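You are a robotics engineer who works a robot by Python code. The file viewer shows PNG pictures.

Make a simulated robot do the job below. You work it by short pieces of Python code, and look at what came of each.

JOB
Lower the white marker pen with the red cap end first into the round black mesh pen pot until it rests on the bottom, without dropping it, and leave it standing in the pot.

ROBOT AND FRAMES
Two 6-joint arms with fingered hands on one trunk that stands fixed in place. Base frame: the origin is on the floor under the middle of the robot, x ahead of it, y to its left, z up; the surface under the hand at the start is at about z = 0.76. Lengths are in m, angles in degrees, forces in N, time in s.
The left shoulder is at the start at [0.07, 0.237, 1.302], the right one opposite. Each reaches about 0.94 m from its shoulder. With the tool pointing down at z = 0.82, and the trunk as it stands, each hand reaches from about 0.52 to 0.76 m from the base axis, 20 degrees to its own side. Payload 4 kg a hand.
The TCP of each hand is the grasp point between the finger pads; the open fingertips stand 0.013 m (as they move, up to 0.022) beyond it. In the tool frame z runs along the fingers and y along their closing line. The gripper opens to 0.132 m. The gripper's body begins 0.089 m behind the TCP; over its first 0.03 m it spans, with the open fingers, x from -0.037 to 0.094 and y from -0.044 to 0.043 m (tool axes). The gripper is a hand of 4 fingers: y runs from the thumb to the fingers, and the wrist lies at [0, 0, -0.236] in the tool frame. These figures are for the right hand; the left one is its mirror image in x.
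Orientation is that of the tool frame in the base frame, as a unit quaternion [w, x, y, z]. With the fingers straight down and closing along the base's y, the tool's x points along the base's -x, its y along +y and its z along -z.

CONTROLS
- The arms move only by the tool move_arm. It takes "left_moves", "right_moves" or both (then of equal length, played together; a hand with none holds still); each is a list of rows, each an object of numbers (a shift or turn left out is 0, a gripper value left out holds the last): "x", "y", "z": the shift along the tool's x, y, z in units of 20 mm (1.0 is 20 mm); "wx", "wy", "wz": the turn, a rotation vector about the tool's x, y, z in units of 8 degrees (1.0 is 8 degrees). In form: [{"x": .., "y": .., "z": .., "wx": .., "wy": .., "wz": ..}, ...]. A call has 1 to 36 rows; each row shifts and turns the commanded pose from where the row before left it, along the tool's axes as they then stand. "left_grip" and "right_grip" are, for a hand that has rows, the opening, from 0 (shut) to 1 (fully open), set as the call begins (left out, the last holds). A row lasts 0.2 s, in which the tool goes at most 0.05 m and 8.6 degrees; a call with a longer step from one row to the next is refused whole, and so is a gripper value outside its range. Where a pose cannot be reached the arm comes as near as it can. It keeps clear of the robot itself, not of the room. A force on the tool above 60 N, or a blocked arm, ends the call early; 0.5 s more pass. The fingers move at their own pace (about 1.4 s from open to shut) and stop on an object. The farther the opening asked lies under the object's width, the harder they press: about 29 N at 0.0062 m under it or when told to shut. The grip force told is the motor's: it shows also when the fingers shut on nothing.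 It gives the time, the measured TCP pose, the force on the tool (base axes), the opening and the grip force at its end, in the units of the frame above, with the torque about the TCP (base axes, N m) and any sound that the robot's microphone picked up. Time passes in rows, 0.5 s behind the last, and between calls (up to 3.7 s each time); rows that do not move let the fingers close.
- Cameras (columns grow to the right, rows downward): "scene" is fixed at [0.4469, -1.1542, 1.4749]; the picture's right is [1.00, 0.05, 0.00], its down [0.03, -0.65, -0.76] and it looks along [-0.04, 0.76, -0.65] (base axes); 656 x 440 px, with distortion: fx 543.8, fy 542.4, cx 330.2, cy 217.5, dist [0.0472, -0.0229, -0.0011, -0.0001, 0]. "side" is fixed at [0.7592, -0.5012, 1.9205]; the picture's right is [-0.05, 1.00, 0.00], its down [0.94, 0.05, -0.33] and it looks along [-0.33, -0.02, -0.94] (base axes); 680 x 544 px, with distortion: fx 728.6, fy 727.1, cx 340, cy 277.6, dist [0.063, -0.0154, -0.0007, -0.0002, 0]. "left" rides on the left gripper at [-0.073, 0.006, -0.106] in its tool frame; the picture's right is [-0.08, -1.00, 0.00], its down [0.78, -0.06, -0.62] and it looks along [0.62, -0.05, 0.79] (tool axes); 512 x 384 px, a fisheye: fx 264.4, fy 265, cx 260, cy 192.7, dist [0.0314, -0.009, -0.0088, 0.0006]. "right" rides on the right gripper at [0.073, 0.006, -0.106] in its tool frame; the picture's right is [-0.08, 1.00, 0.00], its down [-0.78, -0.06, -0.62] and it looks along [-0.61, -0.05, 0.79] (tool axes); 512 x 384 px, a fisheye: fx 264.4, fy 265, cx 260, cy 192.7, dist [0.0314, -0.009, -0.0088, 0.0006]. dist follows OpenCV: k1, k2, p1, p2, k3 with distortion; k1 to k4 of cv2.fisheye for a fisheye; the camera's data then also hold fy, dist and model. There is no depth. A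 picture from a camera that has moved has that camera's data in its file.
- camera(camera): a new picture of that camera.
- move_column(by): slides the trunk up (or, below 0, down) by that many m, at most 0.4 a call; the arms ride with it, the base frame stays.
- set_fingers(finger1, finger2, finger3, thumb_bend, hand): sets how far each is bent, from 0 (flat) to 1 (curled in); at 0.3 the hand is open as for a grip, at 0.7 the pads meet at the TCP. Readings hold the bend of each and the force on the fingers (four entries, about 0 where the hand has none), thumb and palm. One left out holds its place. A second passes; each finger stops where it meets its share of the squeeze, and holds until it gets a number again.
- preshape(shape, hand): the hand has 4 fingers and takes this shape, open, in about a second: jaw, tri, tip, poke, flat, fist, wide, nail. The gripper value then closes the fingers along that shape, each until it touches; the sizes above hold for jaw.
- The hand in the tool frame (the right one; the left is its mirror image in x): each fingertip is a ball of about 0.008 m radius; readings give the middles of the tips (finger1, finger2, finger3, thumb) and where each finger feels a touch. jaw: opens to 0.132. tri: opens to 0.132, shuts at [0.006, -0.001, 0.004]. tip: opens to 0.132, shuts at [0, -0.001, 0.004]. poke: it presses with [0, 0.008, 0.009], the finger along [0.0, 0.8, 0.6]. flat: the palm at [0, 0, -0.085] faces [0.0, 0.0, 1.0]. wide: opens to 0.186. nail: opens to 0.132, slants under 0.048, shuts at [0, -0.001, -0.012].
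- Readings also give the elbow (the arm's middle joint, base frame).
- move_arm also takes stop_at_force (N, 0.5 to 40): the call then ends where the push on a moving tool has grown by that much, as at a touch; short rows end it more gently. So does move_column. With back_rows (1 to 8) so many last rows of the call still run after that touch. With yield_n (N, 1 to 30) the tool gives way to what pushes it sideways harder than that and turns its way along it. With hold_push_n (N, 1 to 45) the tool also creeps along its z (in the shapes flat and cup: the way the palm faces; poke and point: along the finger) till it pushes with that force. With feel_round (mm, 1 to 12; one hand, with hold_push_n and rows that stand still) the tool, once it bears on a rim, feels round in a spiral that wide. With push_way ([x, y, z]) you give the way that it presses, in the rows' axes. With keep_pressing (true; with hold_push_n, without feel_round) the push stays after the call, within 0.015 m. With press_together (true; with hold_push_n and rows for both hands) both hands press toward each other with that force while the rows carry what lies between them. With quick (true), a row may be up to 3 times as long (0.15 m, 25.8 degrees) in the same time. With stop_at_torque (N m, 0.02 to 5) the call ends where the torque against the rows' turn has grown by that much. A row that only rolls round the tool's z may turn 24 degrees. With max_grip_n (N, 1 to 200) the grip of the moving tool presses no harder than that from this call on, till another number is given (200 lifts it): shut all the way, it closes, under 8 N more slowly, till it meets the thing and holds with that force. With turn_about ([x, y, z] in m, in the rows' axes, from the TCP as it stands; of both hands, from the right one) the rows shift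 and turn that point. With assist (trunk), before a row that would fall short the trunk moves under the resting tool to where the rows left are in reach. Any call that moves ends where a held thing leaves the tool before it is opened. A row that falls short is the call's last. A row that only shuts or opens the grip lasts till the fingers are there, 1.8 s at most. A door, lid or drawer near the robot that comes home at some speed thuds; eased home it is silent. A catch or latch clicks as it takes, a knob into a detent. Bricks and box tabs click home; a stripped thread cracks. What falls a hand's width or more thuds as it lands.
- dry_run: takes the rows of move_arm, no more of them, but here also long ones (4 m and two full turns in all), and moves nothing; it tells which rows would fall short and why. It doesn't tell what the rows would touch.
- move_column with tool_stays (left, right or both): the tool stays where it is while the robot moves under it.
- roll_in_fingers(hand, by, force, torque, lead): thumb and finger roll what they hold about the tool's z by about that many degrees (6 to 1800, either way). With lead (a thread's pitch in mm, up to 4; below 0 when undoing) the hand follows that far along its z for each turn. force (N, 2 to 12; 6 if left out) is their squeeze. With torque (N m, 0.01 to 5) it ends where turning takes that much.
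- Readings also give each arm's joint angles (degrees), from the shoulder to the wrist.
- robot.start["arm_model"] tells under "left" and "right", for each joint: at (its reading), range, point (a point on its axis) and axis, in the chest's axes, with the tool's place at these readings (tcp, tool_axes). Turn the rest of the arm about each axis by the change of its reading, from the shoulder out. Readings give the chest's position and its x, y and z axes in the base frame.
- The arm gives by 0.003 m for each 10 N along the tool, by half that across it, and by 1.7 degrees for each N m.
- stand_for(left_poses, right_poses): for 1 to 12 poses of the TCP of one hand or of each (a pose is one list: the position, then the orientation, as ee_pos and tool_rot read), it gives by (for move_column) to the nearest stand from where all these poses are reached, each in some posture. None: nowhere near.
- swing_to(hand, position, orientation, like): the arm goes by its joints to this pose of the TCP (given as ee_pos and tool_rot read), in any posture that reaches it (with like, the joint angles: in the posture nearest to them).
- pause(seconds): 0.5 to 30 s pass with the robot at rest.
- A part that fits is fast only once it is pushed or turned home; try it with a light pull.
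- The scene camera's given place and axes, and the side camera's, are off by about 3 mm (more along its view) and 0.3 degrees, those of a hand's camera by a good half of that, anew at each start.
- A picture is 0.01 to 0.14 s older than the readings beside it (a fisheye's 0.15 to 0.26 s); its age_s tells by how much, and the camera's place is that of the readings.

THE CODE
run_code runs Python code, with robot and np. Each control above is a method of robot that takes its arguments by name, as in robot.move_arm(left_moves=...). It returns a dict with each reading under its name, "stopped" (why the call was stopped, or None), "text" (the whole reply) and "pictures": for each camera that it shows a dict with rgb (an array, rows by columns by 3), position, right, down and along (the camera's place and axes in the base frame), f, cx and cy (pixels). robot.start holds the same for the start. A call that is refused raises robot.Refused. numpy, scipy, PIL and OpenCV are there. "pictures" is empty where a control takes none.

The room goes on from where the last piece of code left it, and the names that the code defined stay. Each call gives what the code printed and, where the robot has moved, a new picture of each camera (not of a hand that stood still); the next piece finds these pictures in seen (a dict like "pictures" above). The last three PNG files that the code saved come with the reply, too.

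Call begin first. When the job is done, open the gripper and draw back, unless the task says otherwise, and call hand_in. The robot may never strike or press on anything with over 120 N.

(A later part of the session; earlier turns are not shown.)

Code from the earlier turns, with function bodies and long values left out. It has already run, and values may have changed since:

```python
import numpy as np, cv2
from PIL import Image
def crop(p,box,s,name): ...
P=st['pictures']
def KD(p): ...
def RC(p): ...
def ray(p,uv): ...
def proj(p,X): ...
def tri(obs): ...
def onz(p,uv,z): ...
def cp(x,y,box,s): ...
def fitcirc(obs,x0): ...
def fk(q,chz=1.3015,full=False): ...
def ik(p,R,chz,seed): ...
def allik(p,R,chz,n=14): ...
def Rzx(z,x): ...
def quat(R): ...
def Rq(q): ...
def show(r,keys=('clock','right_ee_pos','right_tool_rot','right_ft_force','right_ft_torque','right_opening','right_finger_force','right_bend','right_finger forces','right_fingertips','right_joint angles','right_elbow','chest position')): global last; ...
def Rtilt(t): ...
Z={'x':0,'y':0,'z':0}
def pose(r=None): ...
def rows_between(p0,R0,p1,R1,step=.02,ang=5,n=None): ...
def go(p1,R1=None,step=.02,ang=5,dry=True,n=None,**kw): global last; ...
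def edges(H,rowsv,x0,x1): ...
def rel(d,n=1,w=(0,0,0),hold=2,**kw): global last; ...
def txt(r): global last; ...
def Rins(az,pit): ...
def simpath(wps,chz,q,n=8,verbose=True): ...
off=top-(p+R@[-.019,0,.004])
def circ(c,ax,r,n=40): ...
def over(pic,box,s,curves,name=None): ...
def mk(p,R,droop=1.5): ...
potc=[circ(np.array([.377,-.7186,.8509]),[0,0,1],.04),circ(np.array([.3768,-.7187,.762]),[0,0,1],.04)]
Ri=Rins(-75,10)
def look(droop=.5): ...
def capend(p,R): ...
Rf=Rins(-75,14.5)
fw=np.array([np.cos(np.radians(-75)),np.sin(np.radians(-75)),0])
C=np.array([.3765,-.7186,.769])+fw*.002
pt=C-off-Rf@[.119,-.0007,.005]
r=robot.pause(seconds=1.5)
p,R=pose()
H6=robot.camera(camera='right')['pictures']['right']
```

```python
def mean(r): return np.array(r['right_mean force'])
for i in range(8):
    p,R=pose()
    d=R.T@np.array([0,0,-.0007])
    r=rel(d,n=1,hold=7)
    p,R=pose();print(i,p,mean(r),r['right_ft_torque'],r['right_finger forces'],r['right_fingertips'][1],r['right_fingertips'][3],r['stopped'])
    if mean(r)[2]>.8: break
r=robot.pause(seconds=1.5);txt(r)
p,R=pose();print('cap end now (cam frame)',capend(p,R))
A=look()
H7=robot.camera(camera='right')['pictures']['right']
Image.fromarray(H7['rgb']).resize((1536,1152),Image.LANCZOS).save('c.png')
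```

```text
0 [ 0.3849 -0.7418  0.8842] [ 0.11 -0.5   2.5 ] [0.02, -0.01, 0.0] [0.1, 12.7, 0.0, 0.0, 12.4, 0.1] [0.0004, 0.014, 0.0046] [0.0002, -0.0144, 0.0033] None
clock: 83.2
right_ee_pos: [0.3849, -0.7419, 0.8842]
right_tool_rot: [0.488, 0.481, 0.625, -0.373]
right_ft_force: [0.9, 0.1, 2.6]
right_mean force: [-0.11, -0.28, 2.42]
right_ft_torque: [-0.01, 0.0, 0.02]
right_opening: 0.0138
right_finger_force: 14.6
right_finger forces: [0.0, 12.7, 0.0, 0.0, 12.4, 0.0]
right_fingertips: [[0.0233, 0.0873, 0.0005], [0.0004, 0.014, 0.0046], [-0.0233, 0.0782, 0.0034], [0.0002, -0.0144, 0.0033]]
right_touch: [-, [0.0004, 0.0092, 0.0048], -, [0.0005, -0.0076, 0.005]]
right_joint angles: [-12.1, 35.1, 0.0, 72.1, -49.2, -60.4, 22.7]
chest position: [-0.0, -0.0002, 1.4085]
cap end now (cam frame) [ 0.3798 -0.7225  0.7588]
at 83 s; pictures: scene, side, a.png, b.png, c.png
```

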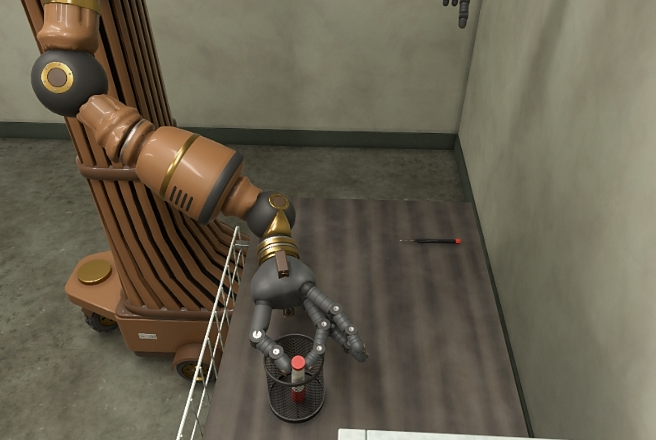

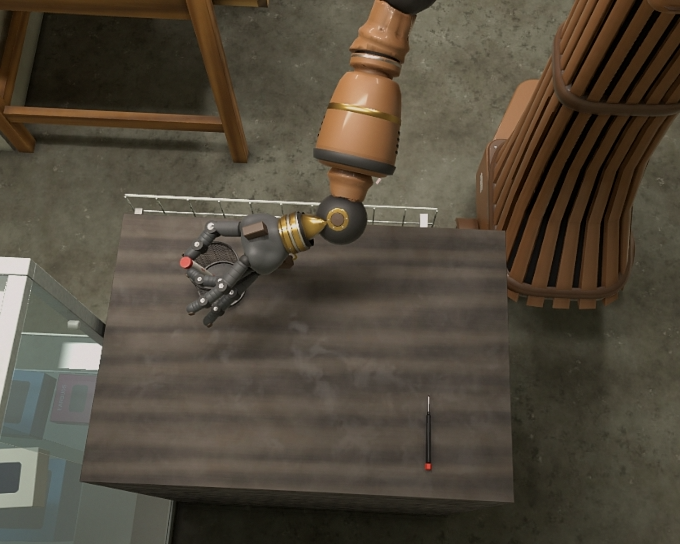

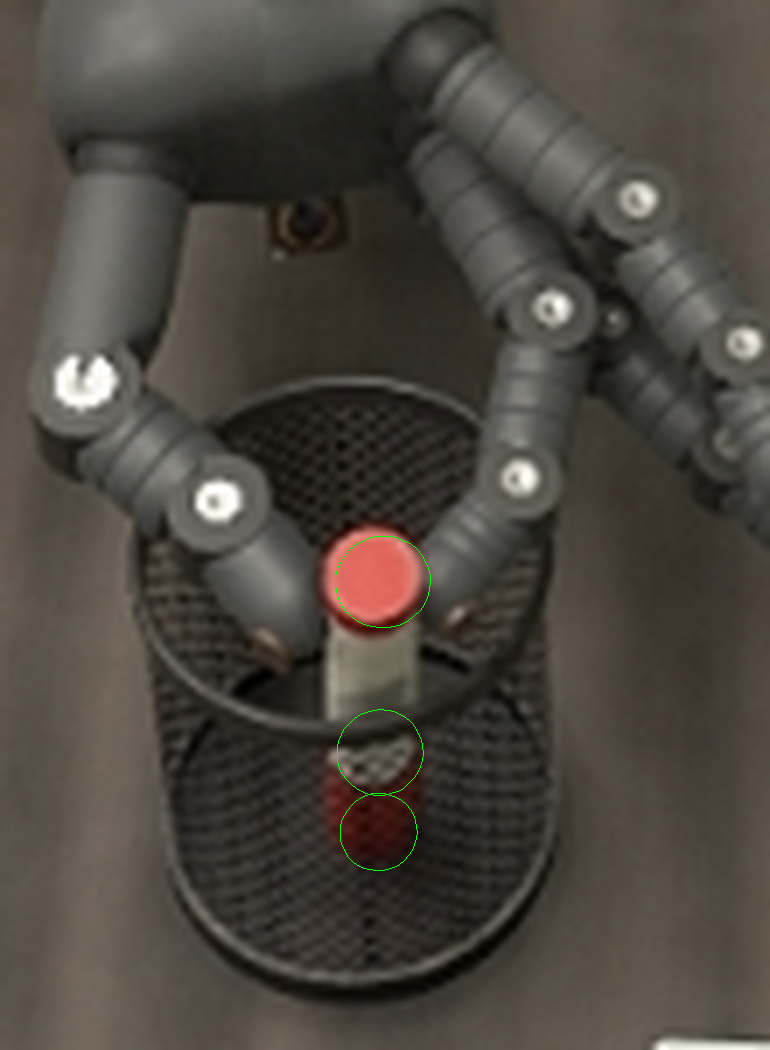

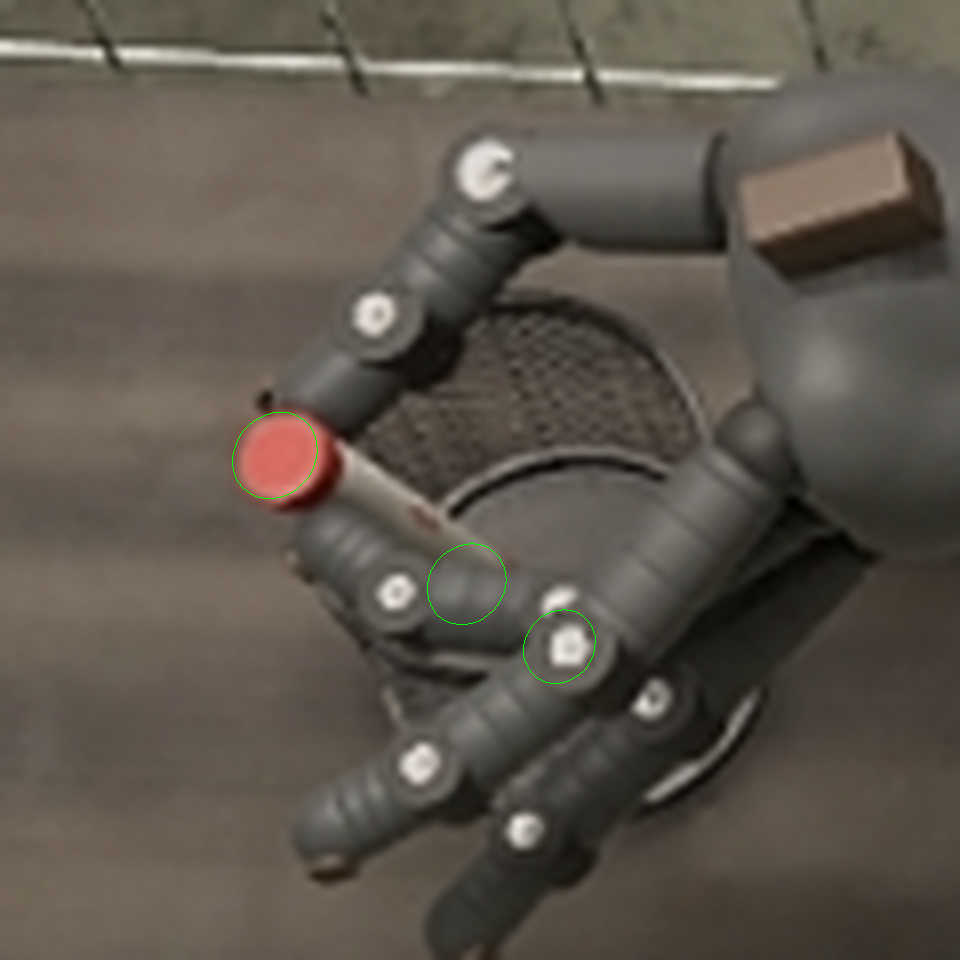

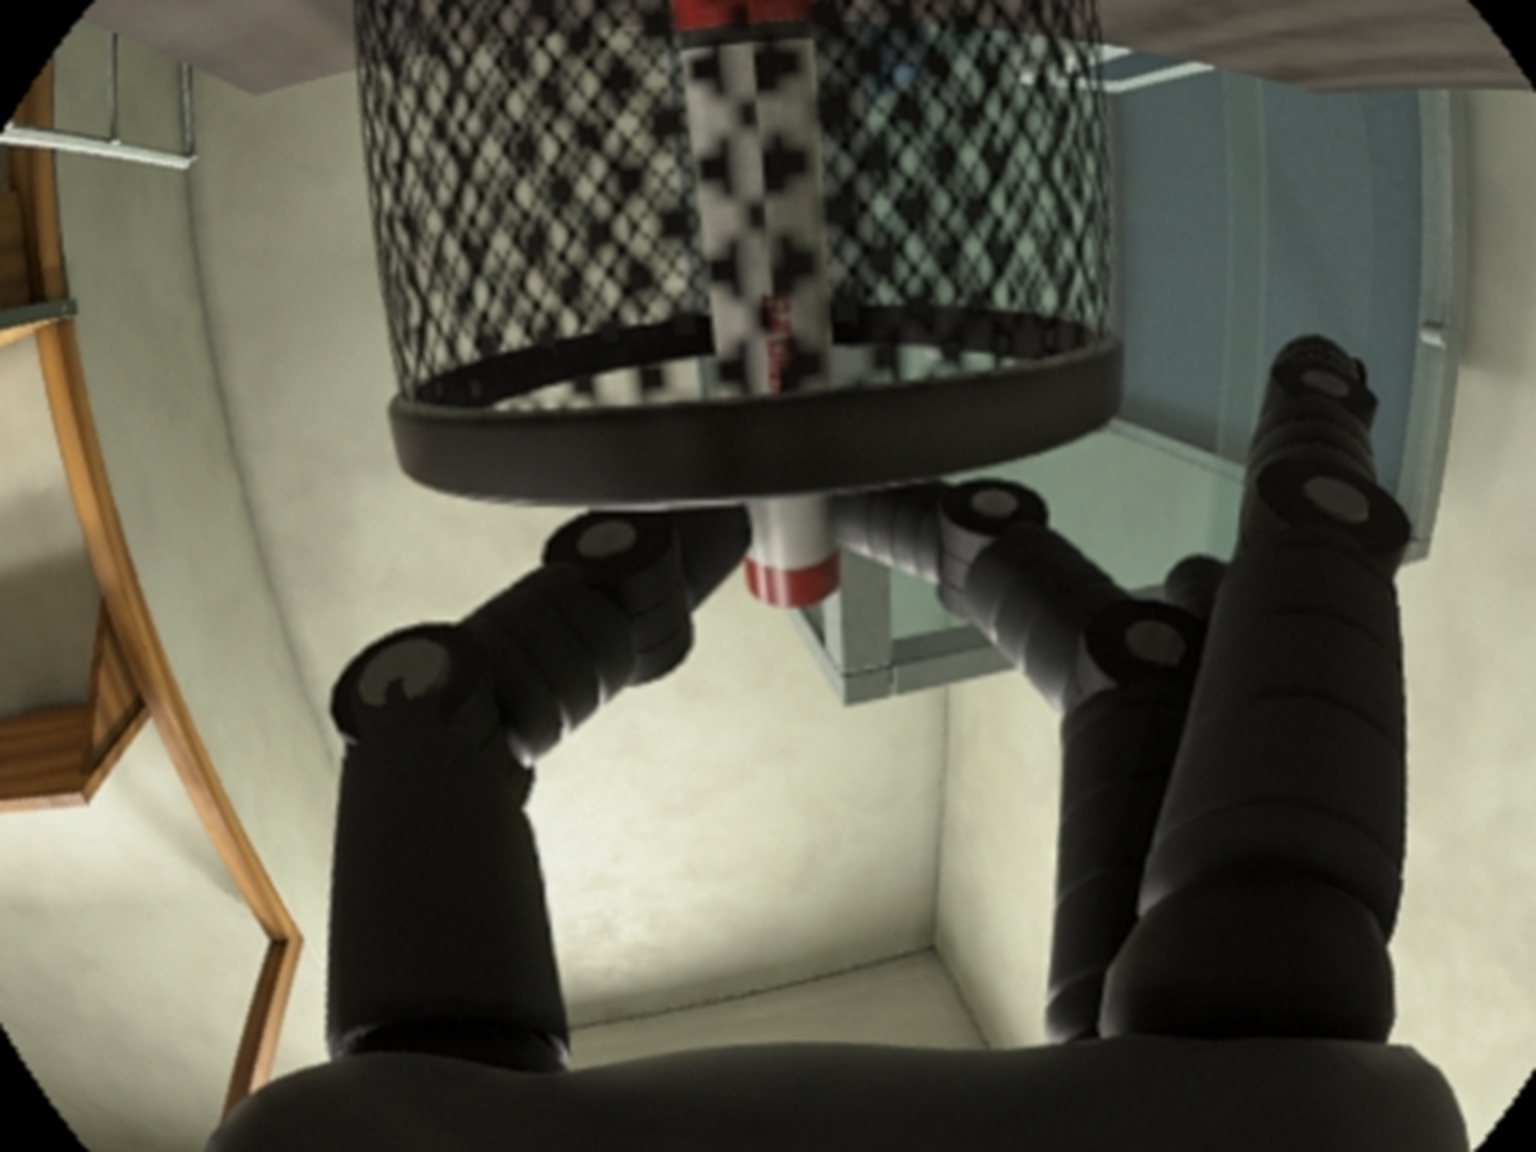

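```python
r=robot.move_arm(right_moves=[Z]*6,right_grip=0.0,max_grip_n=3);txt(r)
r=robot.move_arm(right_moves=[Z]*6,right_grip=0.17);txt(r)
r=robot.move_arm(right_moves=[Z]*6,right_grip=0.32);txt(r)
A=look()
H8=robot.camera(camera='right')['pictures']['right']
Image.fromarray(H8['rgb']).resize((1536,1152),Image.LANCZOS).save('c.png')
```

```text
clock: 84.9
right_ee_pos: [0.3847, -0.7418, 0.884]
right_tool_rot: [0.488, 0.481, 0.625, -0.373]
right_ft_force: [-0.2, -0.6, 2.6]
right_mean force: [0.49, -0.29, 2.54]
right_ft_torque: [-0.03, -0.01, 0.03]
right_opening: 0.0127
right_finger_force: 3.4
right_finger forces: [0.0, 3.2, 0.0, 0.0, 2.9, 0.0]
right_fingertips: [[0.0232, 0.0949, -0.0066], [-0.0002, 0.0157, 0.005], [-0.0228, 0.0895, -0.0024], [-0.0002, -0.0148, 0.003]]
right_touch: [-, [-0.0005, 0.0085, 0.006], -, [0.0007, -0.0074, 0.0051]]
right_joint angles: [-12.1, 35.1, 0.0, 72.1, -49.2, -60.4, 22.7]
chest position: [-0.0, -0.0003, 1.4085]
clock: 86.9
right_ee_pos: [0.3843, -0.7415, 0.8837]
right_tool_rot: [0.488, 0.481, 0.625, -0.373]
right_ft_force: [0.5, -0.5, -0.1]
right_mean force: [0.15, -0.14, 0.6]
right_ft_torque: [0.0, 0.01, -0.02]
right_opening: 0.0209
right_finger_force: 0.0
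right_finger forces: [0.0, 0.0, 0.0, 0.1, 0.0, 0.1]
right_fingertips: [[0.0225, 0.1007, -0.0094], [-0.0007, 0.0186, 0.006], [-0.023, 0.1017, -0.0114], [0.0001, -0.0209, 0.0038]]
right_joint angles: [-12.1, 35.0, 0.0, 72.1, -49.2, -60.3, 22.7]
chest position: [0.0002, -0.0006, 1.4085]
clock: 88.7
right_ee_pos: [0.3842, -0.7414, 0.8837]
right_tool_rot: [0.488, 0.481, 0.625, -0.373]
right_ft_force: [0.5, 0.1, 0.0]
right_mean force: [-0.05, -0.02, 0.16]
right_ft_torque: [0.02, -0.01, 0.0]
right_opening: 0.0405
right_finger_force: 0.1
right_finger forces: [0.0, 0.0, 0.0, 0.0, 0.1, 0.0]
right_fingertips: [[0.0225, 0.1007, -0.0094], [0.0003, 0.0288, 0.0061], [-0.023, 0.1017, -0.0114], [-0.0003, -0.0302, 0.0045]]
right_joint angles: [-12.1, 35.0, 0.0, 72.1, -49.2, -60.3, 22.7]
chest position: [0.0002, -0.0006, 1.4085]
at 89 s; pictures: scene, right, side, a.png, b.png, c.png
```

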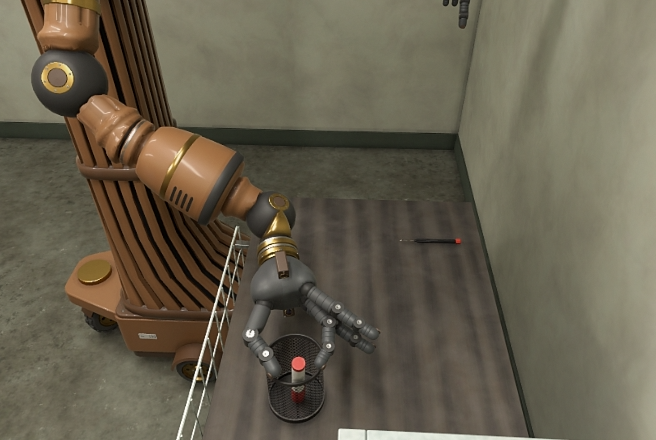

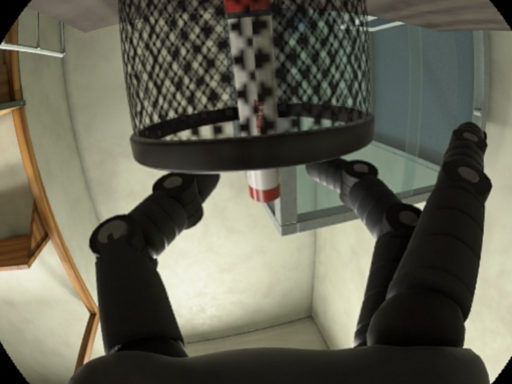

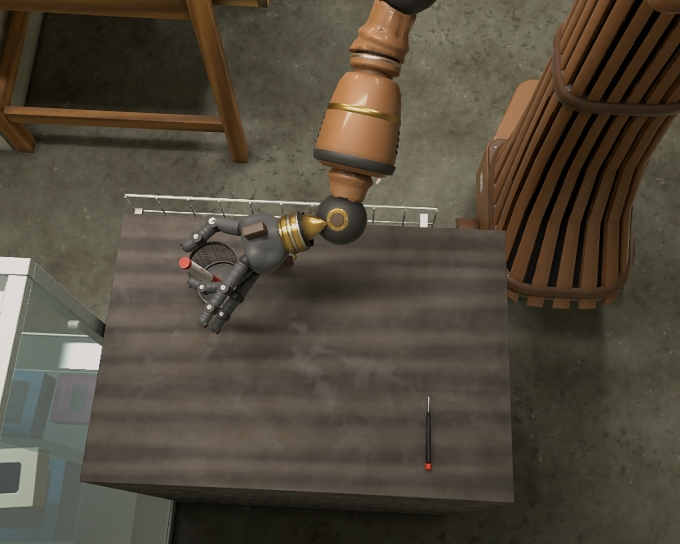

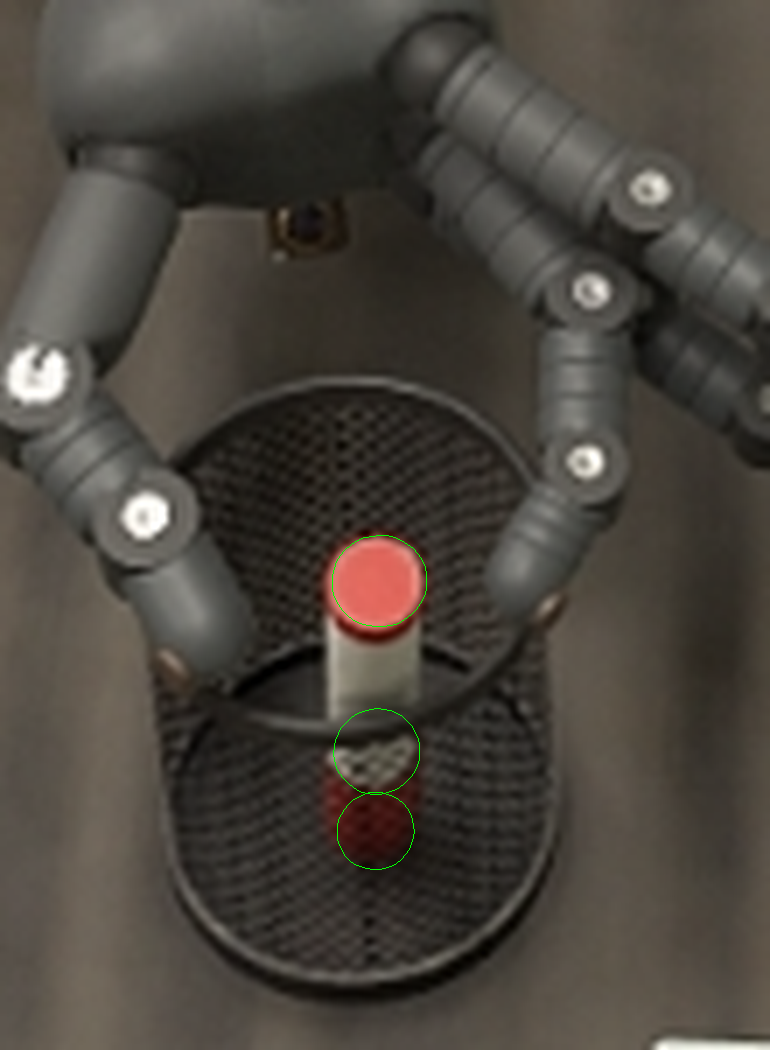

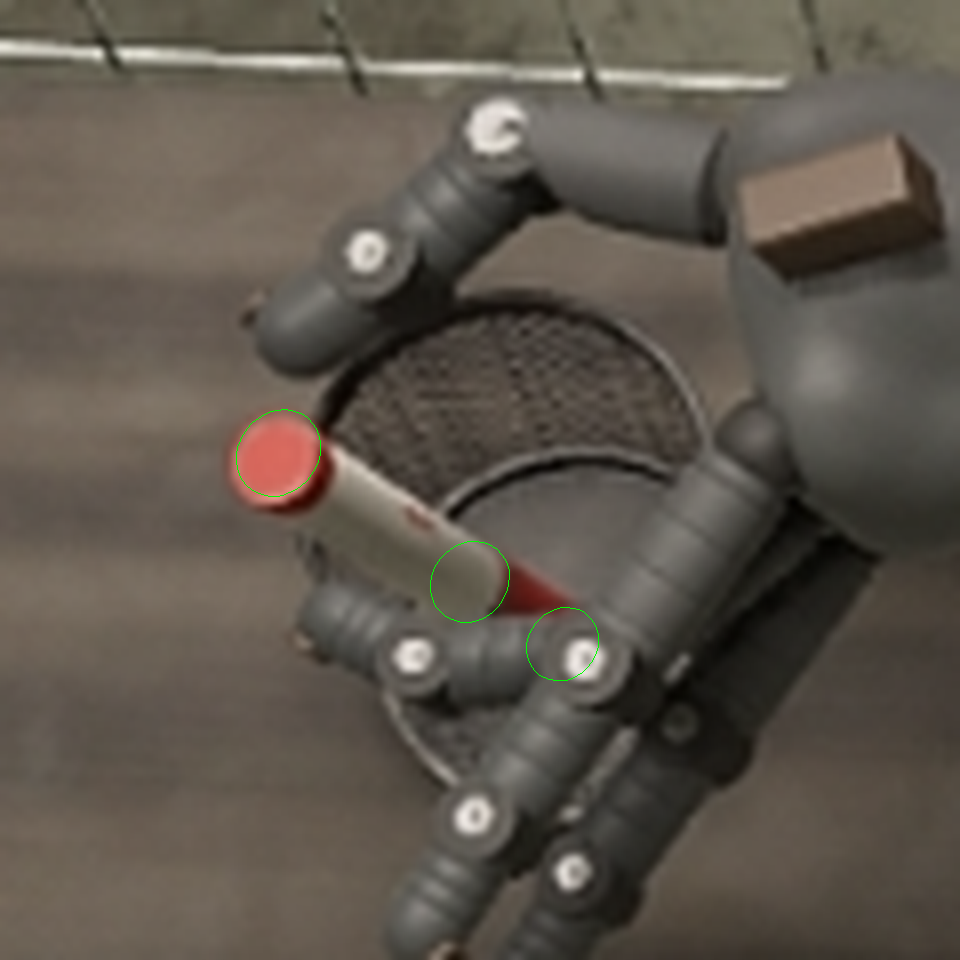

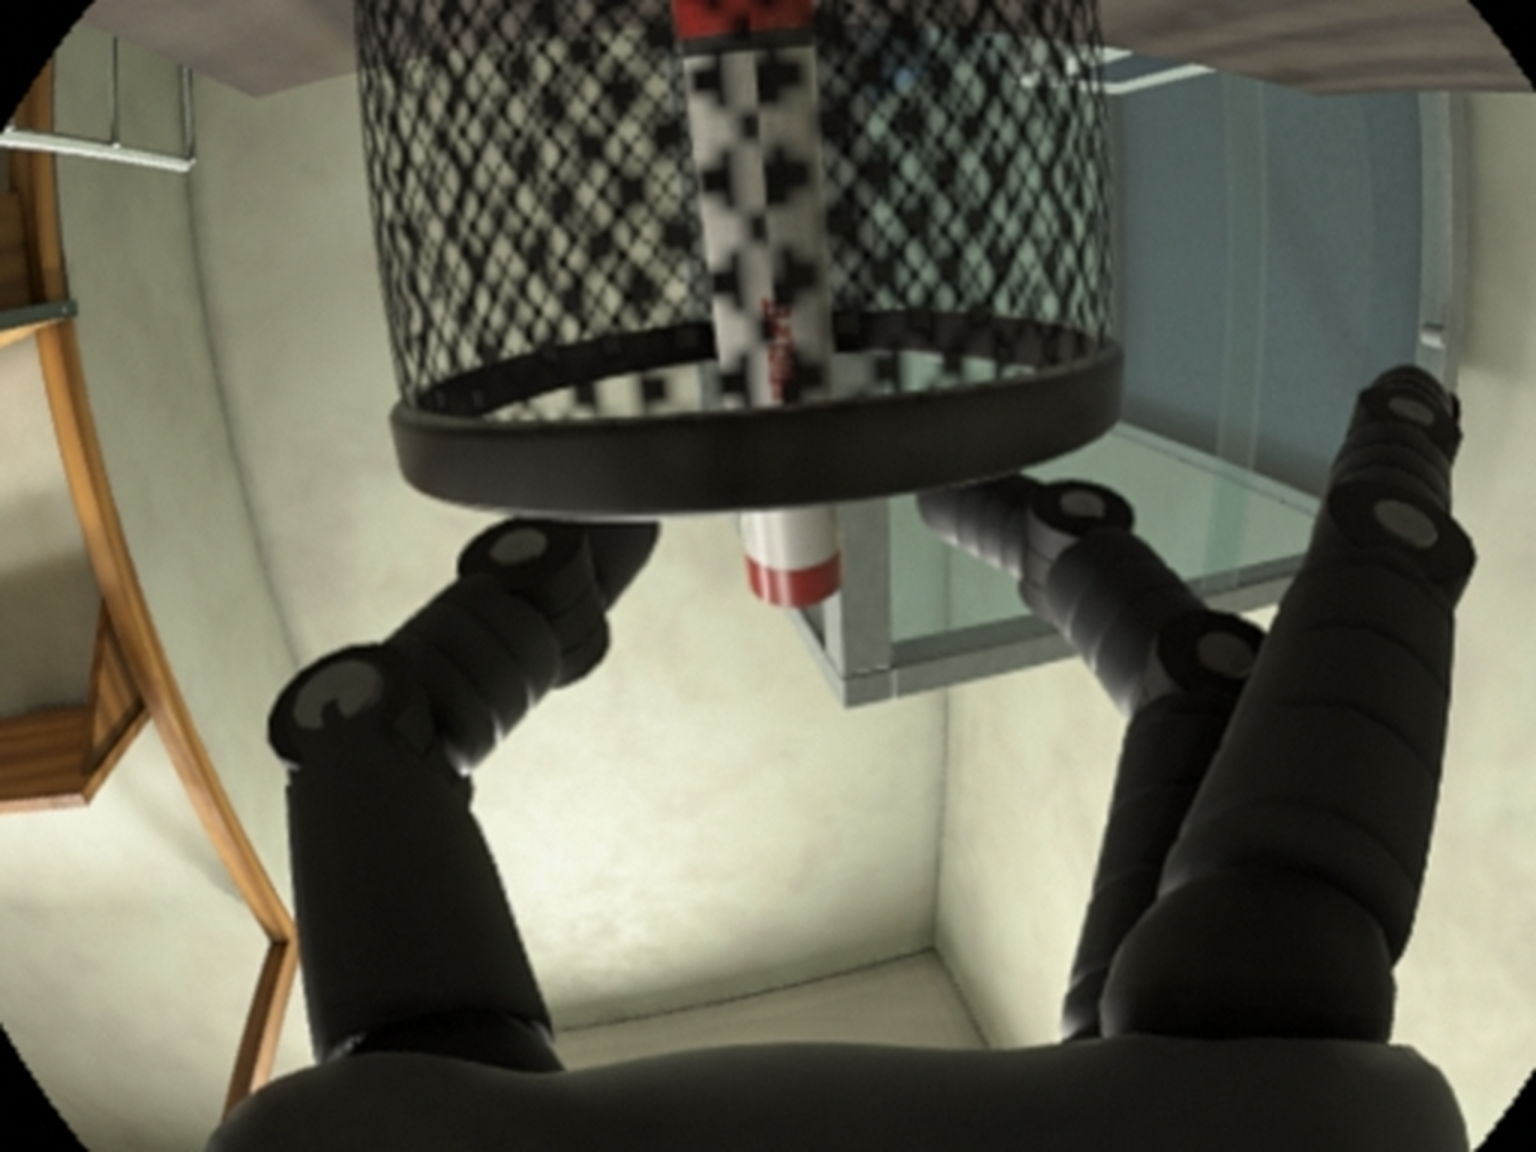

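```python
p,R=pose()
r=go(p+[0,0,.05]-fw*.025,R,step=.005,dry=False);print(r['stopped'],r['right_finger forces'])
p,R=pose()
r=go([.46,-.60,1.04],Rins(-60,35),step=.012,ang=3,right_grip=1.0);txt(r)
r=robot.pause(seconds=4);txt(r)
A={c:robot.camera(camera=c)['pictures'][c] for c in ['scene','side']}
over(A['scene'],(245,310,355,430),8,potc,'a.png')
over(A['side'],(160,220,270,325),8,potc,'b.png')
d=np.hstack([P['side']['rgb'],A['side']['rgb']]);Image.fromarray(d).save('c.png')
```

```text
None [0.0, 0.0, 0.0, 0.0, 0.0, 0.1]
dry: every row is in reach
right fingertips at the last pose, as now bent (base frame): [[0.537, -0.529, 1.025], [0.488, -0.588, 1.035], [0.55, -0.551, 1.063], [0.436, -0.616, 1.036]]
clock: 94.9
right_ee_pos: [0.4588, -0.5976, 1.0384]
right_tool_rot: [0.398, 0.443, 0.77, -0.229]
right_ft_force: [-0.4, -0.1, 1.5]
right_ft_torque: [-0.01, 0.01, -0.02]
right_opening: 0.132
right_finger_force: 0.1
right_finger forces: [0.1, 0.0, 0.0, 0.0, 0.1, 0.0]
right_fingertips: [[0.0232, 0.1006, -0.0113], [0.0006, 0.0755, 0.0055], [-0.023, 0.1017, -0.0114], [-0.0007, -0.0756, 0.0036]]
right_joint angles: [-18.4, 56.3, 0.0, 116.6, -2.4, -81.7, -2.6]
chest position: [0.0004, -0.0004, 1.4085]
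clock: 98.9
right_ee_pos: [0.4587, -0.5981, 1.0383]
right_tool_rot: [0.398, 0.444, 0.77, -0.229]
right_ft_force: [0.3, -0.8, 0.1]
right_mean force: [-0.04, 0.04, 0.12]
right_ft_torque: [0.01, 0.01, -0.03]
right_opening: 0.132
right_finger_force: 0.1
right_finger forces: [0.0, 0.0, 0.1, 0.0, 0.0, 0.0]
right_fingertips: [[0.0232, 0.1006, -0.0113], [0.0006, 0.0755, 0.0055], [-0.023, 0.1017, -0.0114], [-0.0007, -0.0756, 0.0036]]
right_joint angles: [-18.4, 56.3, 0.0, 116.6, -2.5, -81.6, -2.5]
chest position: [0.0002, -0.0006, 1.4085]
at 99 s; pictures: scene, right, side, a.png, b.png, c.png
```

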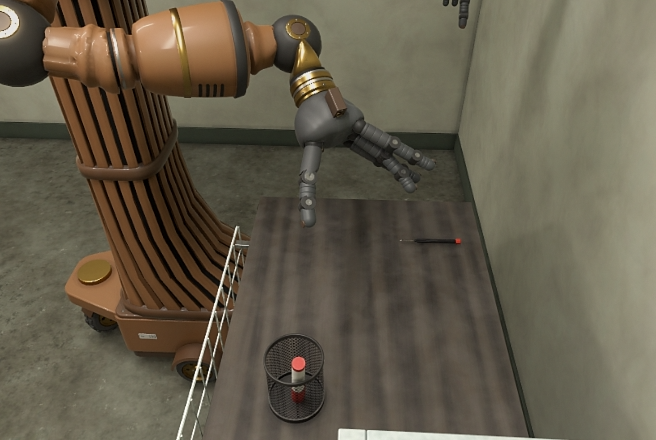

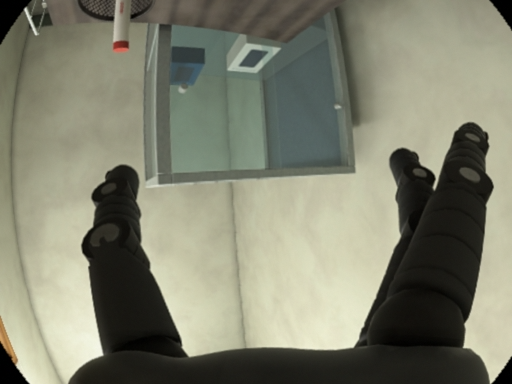

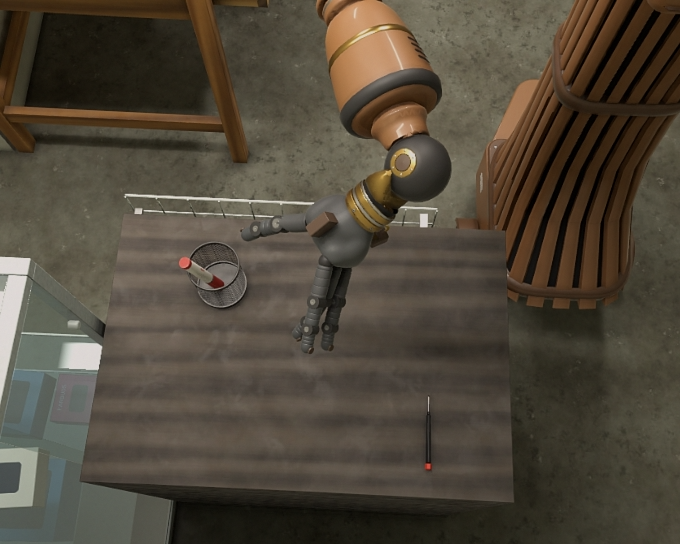

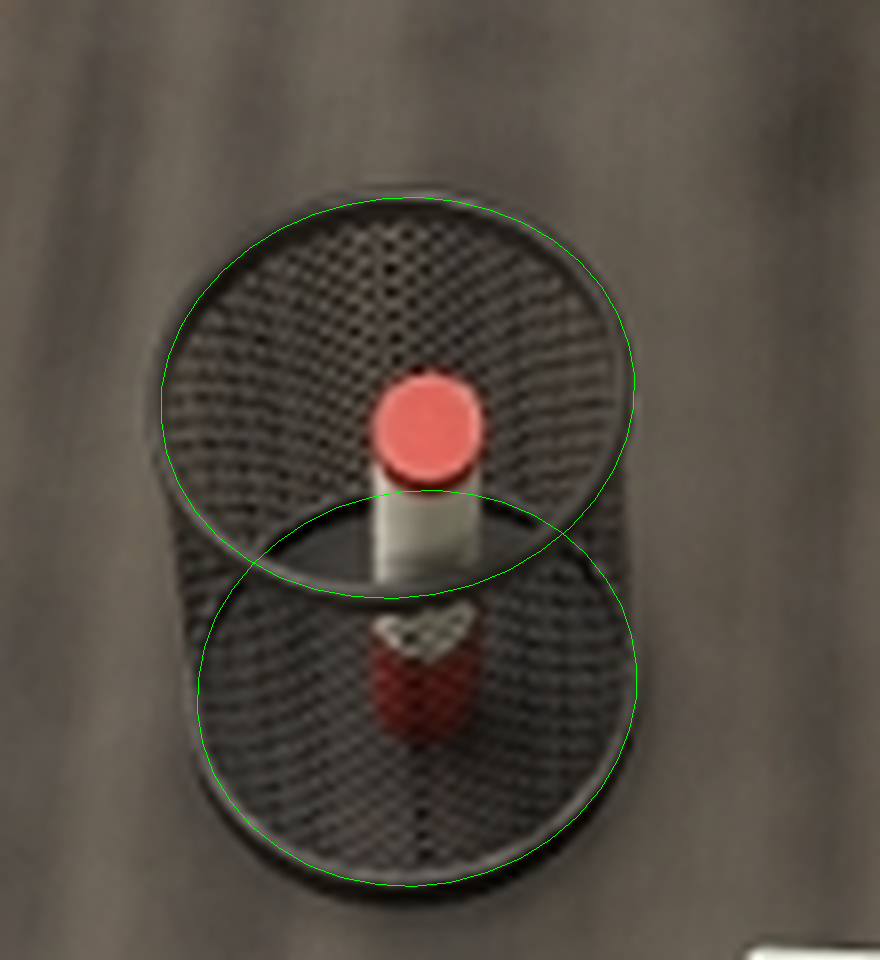

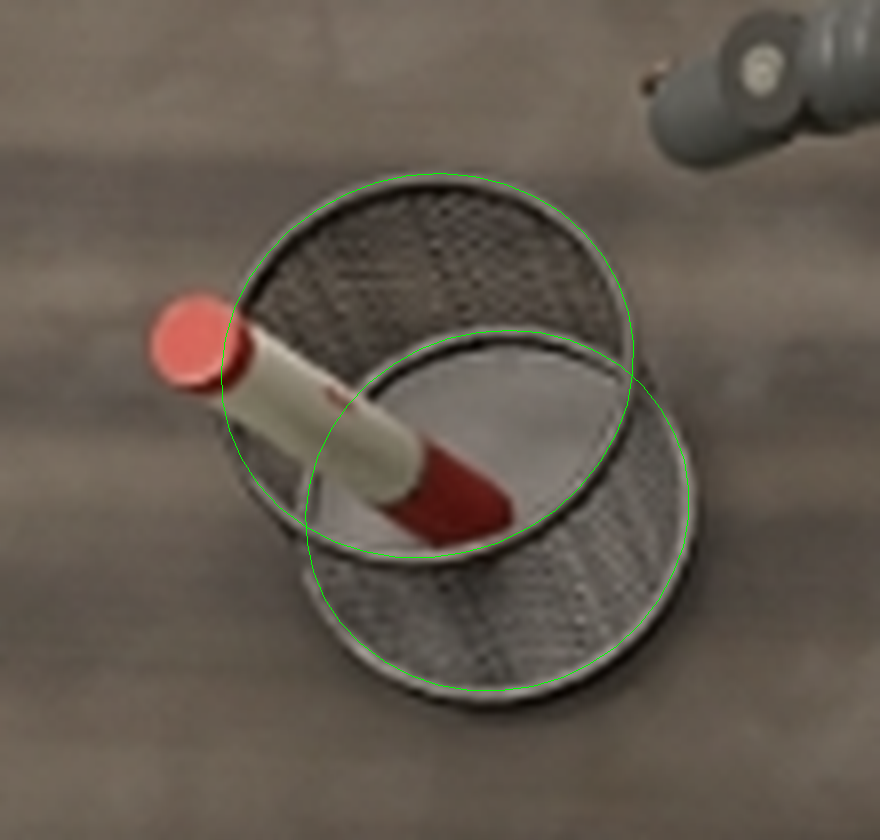

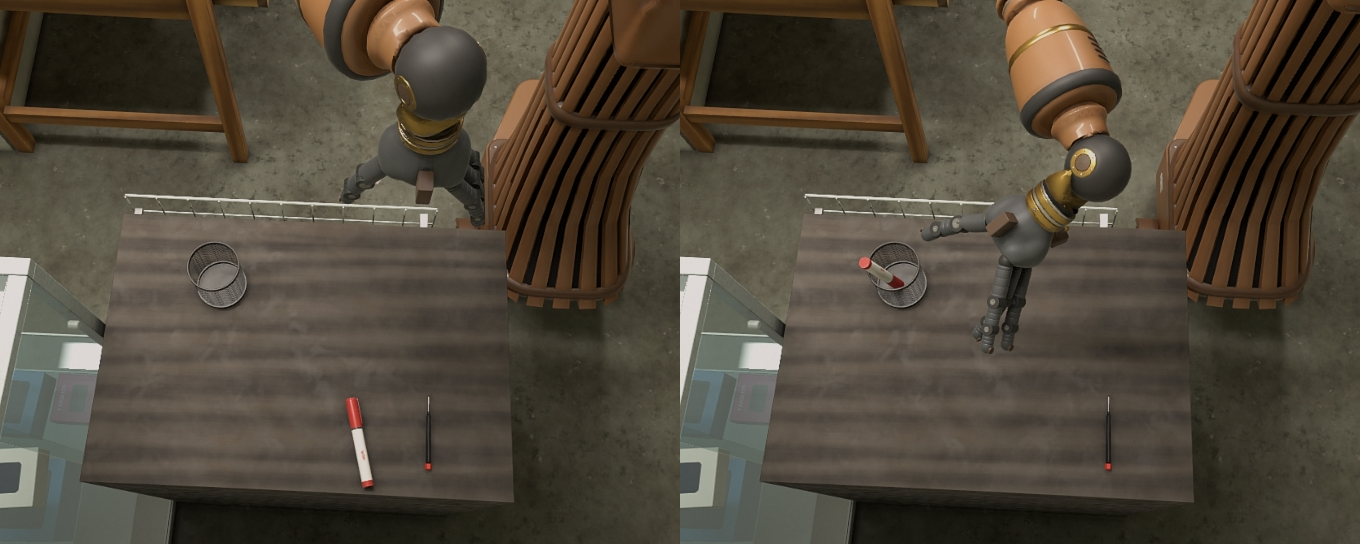

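Request:
hand_in()

```text
Handed in.
```

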